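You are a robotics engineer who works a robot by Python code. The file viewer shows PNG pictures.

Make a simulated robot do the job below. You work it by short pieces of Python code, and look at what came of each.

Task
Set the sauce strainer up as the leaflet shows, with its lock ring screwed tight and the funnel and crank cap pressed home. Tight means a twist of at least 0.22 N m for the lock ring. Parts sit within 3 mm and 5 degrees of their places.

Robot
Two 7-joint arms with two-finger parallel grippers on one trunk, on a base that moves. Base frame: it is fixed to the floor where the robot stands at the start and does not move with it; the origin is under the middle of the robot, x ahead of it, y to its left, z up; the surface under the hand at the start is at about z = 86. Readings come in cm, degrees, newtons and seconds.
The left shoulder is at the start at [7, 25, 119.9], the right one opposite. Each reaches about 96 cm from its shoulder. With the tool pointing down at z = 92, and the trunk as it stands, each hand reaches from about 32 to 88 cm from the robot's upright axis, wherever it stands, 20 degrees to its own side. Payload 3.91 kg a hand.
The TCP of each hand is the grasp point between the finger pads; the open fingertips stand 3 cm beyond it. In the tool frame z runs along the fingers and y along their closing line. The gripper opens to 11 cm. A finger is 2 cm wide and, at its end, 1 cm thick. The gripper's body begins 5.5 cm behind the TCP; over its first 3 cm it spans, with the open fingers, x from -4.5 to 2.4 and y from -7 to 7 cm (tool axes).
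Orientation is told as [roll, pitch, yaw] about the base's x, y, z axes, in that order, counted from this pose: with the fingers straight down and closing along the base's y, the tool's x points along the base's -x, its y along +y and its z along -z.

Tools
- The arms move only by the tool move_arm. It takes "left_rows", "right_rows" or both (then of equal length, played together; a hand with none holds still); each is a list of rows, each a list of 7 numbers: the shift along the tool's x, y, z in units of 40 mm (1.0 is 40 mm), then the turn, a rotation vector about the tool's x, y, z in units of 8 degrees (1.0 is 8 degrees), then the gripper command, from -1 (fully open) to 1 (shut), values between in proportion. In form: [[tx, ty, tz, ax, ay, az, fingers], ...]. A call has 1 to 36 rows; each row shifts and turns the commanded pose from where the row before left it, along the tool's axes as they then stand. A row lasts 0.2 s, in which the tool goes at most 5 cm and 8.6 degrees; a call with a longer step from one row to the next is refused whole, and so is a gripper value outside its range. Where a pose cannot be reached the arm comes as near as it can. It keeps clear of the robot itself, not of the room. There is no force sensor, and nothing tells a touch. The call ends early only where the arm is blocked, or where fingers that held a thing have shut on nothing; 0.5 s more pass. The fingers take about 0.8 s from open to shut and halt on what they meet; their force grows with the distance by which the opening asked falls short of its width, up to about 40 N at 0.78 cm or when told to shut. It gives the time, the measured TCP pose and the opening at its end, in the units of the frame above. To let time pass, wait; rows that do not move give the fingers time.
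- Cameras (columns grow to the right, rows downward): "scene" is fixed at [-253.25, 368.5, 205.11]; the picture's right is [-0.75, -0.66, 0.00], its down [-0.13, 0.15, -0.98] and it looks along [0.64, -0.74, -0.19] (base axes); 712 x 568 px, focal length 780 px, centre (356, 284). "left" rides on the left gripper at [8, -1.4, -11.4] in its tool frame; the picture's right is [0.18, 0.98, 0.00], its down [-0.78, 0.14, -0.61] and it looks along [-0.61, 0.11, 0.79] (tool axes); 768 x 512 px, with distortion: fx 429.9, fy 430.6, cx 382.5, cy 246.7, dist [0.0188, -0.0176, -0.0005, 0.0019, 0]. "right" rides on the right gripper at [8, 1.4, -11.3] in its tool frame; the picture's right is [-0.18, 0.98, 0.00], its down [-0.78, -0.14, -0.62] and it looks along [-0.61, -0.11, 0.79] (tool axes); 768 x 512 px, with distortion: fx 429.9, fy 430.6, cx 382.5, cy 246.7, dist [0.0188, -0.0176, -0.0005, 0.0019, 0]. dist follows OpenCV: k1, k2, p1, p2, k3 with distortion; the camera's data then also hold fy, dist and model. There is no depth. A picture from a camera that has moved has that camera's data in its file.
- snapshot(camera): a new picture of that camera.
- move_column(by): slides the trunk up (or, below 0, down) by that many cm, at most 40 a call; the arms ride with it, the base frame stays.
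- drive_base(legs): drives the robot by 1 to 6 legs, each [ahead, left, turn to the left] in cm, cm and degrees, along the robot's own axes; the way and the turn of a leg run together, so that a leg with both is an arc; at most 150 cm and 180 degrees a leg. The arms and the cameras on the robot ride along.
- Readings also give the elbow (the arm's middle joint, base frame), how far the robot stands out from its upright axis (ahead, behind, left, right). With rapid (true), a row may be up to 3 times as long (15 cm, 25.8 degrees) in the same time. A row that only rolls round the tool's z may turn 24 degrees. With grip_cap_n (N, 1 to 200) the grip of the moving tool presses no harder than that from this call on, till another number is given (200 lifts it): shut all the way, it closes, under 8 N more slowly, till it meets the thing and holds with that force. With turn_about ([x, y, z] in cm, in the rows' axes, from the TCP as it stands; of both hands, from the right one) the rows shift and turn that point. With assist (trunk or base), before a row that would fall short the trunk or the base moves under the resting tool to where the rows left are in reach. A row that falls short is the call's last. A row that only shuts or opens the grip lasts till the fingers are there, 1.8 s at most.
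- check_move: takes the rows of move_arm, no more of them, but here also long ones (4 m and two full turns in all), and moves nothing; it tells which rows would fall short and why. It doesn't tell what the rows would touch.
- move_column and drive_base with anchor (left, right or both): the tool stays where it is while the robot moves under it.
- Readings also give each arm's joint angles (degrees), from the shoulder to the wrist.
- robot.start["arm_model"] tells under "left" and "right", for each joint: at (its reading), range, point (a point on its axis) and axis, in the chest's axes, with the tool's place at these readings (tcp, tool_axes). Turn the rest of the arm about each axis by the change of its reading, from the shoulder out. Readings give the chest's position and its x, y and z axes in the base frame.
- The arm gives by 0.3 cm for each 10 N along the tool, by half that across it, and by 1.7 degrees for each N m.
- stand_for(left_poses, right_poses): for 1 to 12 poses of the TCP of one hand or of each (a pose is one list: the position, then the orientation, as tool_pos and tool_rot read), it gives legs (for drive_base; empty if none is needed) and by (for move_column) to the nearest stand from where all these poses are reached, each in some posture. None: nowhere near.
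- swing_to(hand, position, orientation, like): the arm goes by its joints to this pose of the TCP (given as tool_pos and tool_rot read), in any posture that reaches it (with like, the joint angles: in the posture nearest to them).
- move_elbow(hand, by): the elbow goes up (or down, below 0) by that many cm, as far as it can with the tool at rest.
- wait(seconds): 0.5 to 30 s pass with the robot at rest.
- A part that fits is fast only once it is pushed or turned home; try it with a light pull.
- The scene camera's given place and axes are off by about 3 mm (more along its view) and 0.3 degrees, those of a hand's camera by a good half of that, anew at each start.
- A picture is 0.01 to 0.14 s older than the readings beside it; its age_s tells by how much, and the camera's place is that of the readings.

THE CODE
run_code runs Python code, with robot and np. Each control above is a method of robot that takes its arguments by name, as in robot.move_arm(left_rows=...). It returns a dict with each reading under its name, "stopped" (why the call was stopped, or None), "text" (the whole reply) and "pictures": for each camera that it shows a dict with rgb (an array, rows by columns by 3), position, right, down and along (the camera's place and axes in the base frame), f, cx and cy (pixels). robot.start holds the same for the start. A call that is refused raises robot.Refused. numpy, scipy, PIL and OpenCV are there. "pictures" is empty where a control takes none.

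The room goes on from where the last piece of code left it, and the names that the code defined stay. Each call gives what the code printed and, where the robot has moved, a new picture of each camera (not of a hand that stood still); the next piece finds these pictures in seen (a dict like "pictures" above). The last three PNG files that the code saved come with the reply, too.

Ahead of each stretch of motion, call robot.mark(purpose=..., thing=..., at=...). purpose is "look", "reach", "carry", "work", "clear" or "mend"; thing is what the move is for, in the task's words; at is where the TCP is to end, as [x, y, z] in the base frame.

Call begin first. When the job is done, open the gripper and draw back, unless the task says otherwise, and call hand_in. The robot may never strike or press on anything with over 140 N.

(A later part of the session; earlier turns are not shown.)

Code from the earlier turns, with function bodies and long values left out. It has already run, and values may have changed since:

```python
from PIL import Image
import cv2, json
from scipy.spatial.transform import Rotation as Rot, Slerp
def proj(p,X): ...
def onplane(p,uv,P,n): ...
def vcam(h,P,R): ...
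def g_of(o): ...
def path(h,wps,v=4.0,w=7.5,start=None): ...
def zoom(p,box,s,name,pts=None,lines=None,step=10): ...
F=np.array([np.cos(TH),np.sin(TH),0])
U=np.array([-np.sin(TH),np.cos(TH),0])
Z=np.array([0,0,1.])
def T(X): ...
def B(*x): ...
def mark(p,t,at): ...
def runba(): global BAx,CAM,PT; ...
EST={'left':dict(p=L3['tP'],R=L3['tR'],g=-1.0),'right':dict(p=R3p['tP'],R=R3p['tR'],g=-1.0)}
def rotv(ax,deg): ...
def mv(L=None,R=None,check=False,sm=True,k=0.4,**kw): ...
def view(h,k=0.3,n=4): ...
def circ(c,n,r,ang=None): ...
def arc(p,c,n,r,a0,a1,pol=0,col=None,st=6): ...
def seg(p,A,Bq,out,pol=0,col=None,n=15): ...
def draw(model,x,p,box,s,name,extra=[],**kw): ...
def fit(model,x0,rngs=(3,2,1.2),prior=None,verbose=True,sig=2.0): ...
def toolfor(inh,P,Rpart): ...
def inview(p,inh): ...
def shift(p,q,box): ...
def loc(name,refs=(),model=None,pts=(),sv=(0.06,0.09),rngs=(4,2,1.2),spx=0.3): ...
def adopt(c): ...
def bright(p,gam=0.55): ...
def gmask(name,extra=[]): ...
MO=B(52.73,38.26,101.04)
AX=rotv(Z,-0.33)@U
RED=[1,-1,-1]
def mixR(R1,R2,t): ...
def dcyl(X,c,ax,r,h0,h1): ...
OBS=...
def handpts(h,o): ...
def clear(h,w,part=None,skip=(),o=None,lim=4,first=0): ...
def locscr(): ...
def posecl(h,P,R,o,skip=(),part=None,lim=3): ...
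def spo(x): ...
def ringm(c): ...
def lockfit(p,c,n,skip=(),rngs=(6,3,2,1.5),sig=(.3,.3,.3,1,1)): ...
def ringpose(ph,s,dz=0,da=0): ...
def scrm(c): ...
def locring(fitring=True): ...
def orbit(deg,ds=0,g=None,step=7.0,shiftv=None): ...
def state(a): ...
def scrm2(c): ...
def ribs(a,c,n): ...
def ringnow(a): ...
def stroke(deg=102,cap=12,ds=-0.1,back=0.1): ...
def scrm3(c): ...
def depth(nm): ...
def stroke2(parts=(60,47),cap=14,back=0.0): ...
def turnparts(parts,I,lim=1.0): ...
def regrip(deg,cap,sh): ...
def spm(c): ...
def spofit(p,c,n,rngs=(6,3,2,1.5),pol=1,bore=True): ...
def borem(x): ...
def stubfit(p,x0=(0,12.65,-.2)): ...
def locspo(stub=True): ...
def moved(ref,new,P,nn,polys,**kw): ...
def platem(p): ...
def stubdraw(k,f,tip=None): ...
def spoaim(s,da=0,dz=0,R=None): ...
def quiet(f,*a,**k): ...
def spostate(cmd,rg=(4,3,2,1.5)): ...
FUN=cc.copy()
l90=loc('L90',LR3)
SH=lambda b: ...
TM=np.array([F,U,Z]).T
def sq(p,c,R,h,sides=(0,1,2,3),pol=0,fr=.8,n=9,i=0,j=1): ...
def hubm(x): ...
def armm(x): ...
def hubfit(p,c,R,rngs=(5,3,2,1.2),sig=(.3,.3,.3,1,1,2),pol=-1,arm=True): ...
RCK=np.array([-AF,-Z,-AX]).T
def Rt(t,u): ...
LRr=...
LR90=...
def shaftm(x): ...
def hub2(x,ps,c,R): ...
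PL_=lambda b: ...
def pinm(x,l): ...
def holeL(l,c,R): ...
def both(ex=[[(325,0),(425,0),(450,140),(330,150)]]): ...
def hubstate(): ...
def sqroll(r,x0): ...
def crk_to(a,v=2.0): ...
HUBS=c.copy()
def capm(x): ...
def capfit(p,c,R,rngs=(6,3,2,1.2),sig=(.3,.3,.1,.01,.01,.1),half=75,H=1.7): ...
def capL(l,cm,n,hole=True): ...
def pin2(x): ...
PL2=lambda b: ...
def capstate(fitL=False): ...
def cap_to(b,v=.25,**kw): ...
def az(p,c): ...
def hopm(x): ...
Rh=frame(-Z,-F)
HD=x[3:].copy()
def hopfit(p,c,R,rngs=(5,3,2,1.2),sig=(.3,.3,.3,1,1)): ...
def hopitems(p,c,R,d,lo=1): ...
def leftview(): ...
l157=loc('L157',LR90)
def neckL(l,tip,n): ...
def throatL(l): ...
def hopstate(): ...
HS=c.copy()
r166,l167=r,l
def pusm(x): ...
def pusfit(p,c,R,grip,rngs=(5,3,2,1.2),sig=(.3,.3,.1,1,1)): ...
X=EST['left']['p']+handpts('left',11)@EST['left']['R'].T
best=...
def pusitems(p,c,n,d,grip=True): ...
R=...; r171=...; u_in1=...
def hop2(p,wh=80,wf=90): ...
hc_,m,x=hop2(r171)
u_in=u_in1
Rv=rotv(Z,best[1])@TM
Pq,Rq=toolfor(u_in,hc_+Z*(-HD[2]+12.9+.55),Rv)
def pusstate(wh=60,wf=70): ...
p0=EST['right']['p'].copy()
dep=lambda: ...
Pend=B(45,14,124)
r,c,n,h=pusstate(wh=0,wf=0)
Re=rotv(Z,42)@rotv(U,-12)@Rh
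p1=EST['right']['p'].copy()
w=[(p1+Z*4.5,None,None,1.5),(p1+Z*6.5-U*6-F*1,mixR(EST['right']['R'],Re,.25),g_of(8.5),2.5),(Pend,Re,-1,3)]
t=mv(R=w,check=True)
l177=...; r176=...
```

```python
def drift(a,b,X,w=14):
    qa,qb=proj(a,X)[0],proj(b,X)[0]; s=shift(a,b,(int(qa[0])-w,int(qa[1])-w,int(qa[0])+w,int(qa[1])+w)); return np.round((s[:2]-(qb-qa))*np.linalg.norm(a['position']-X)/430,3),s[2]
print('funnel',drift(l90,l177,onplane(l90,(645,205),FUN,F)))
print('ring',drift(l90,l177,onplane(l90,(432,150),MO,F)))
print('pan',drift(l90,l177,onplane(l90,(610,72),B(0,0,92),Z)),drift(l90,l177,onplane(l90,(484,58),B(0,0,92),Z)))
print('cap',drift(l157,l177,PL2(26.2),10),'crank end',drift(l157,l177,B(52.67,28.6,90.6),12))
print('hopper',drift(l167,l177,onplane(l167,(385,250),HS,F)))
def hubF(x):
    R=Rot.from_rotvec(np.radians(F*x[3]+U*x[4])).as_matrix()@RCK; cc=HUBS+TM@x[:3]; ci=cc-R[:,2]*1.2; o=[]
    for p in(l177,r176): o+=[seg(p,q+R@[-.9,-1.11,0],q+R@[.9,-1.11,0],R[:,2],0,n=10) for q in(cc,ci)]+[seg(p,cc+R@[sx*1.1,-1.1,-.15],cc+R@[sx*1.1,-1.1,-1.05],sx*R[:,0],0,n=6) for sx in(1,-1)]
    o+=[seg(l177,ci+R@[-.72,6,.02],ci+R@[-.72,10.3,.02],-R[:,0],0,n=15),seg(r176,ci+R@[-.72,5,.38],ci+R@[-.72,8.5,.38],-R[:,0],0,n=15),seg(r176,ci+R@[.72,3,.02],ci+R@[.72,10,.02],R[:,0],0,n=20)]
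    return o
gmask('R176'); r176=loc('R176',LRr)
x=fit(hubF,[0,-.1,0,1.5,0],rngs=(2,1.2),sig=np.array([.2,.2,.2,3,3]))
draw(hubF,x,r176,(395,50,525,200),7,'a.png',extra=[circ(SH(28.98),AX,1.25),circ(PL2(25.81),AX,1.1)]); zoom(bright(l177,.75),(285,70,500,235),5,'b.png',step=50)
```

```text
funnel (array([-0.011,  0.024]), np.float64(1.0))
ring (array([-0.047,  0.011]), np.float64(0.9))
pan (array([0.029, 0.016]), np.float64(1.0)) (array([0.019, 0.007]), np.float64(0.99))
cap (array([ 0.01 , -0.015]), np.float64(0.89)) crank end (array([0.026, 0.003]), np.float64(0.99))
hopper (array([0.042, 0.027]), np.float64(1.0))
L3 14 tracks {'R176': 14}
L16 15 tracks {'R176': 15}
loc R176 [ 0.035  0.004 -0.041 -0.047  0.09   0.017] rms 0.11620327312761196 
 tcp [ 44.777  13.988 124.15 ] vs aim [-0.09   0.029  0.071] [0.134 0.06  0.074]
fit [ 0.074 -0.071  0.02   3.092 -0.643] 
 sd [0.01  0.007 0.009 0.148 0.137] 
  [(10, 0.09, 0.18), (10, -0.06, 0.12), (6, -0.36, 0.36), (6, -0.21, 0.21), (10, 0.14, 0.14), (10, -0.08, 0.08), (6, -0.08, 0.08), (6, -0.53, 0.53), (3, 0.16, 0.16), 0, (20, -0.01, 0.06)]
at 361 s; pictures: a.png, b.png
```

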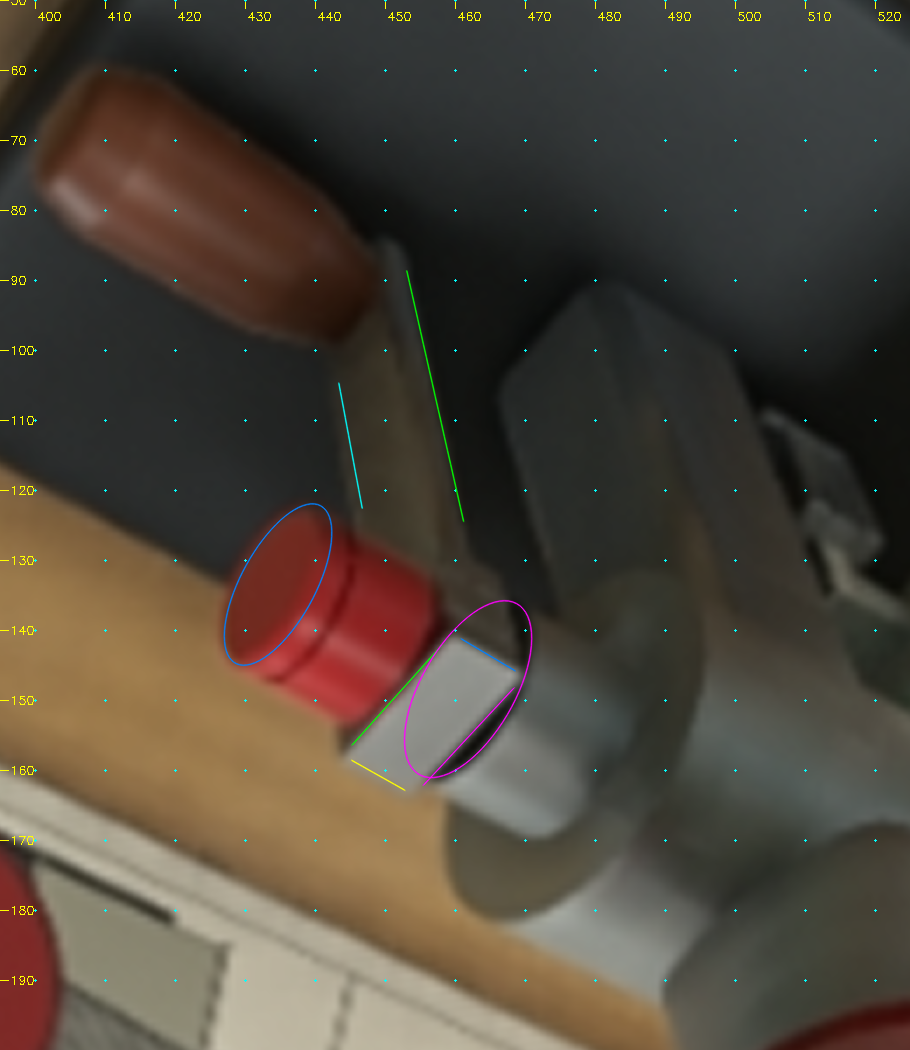

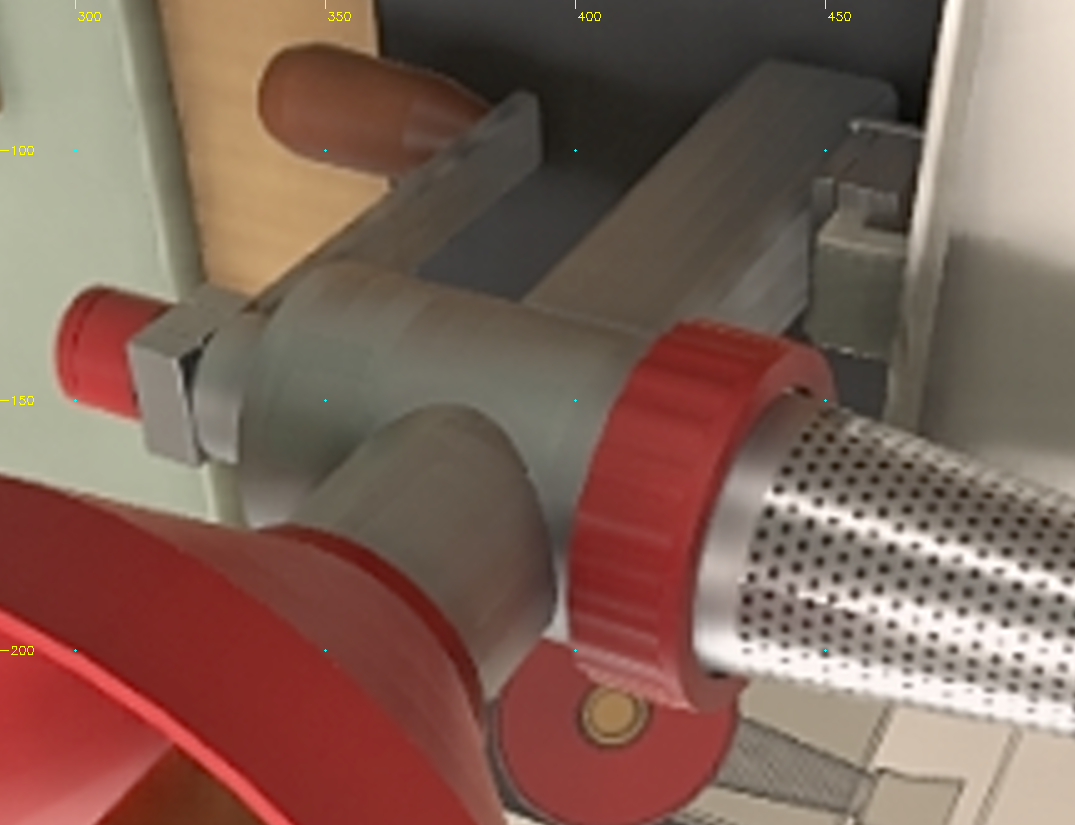

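```python
l114=CAM['L114']; XH=HUBS+RCK@[0,10,4.0]; XE=HUBS+RCK@[0,10.8,-1.2]
for nm in ('L116','L121','L129','L141','L151','L157','L177'):
    b=CAM[nm]; out=[]
    for X_,w_ in((XH,11),(XE,8)):
        qa,qb=proj(l114,X_)[0],proj(b,X_)[0]; s=shift(l114,b,(int(qa[0])-w_,int(qa[1])-w_,int(qa[0])+w_,int(qa[1])+w_))
        if s is None: out.append(None); continue
        rr=X_-HUBS; J=np.array([(proj(b,X_+np.cross(ax,rr)*np.radians(1))[0]-qb) for ax in(F,U)]).T
        d=s[:2]-(qb-qa)-(proj(b,X_-AX*(.08 if int(nm[1:])>135 else 0))[0]-qb); out.append((np.linalg.solve(J,d).round(2),s[2]))
    print(nm,out)
```

```text
L116 [(array([ 2.44, -0.11]), np.float64(0.96)), (array([ 1.78, -0.69]), np.float64(0.98))]
L121 [(array([ 2.38, -0.12]), np.float64(0.95)), (array([ 1.91, -0.43]), np.float64(0.99))]
L129 [(array([2.6 , 0.24]), np.float64(0.96)), (array([2.14, 0.22]), np.float64(0.96))]
L141 [(array([ 2.91, -0.04]), np.float64(0.94)), (array([ 2.54, -0.09]), np.float64(0.99))]
L151 [(array([ 3.02, -0.07]), np.float64(0.93)), (array([ 2.31, -0.59]), np.float64(0.96))]
L157 [(array([ 2.9 , -0.46]), np.float64(0.92)), (array([ 2.36, -0.31]), np.float64(0.95))]
L177 [(array([ 3.13, -0.14]), np.float64(0.94)), (array([ 2.46, -0.44]), np.float64(0.96))]
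at 361 s; pictures: none, as the robot has not moved
```

```python
Pe=B(40.5,55,123); w=[(Pe,None,-1,3)]
clear('left',w); t=mv(L=w,check=True)
if 'every row' in t:
    mark('clear','sauce strainer',Pe); mv(L=w,k=.6); l178=view('left')
    Image.fromarray(cv2.resize(l178['rgb'][:340],None,fx=2,fy=2,interpolation=cv2.INTER_CUBIC)[::-1,::-1]).save('a.png')
```

```text
6 rows; near: {}
6 rows: every row is in reach
t 363.3 stopped: None chest z 131.81
  left at [ 40.403  54.93  122.91 ] err [-0.097 -0.07  -0.09 ] [-0.126  0.04  -0.006] open 10.86 q [ 66. 102. -56. 130. 123. -74.  15.] elb [  4.  80. 135.]
view L178 tcp [ 40.393  55.045 122.909]
at 363 s; pictures: scene, left, a.png
```

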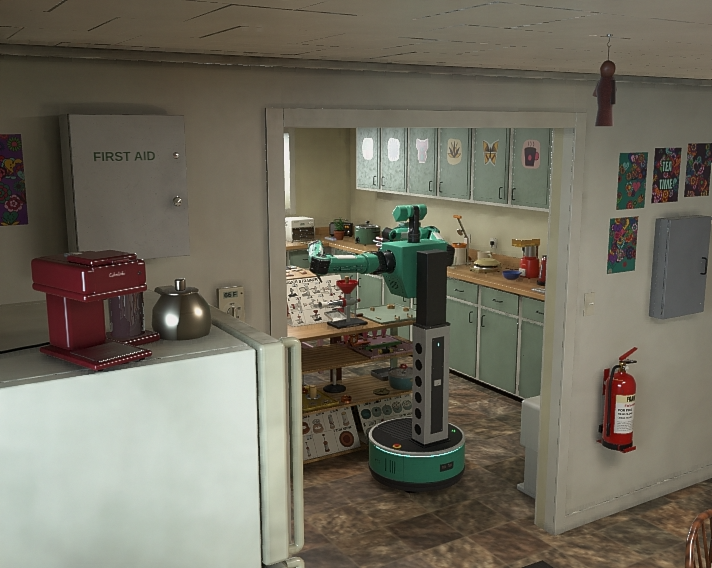

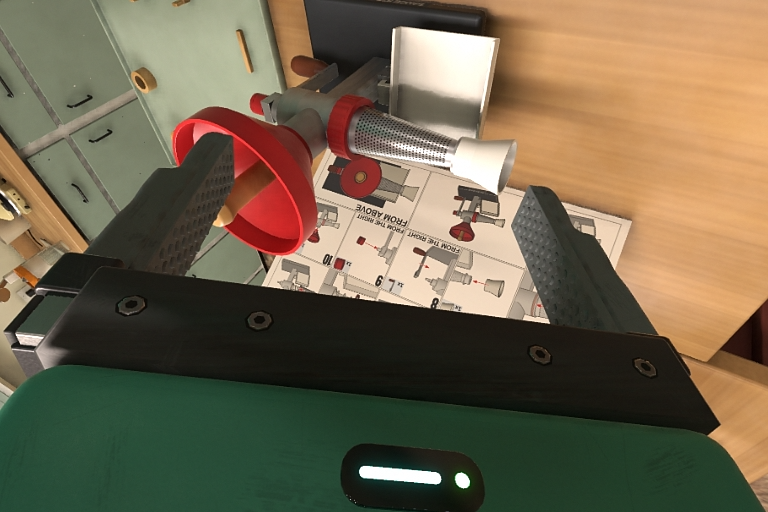

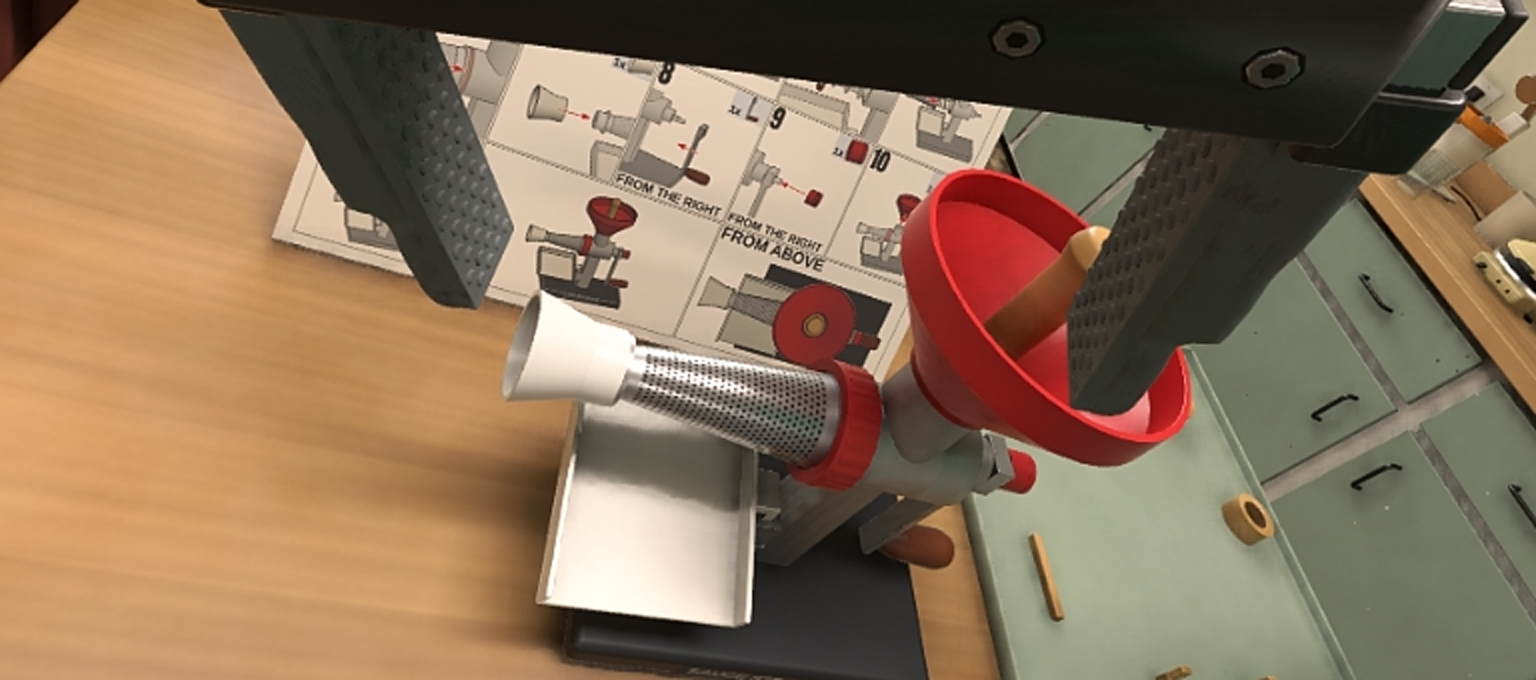

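Request:
hand_in()

```text
Handed in.
```

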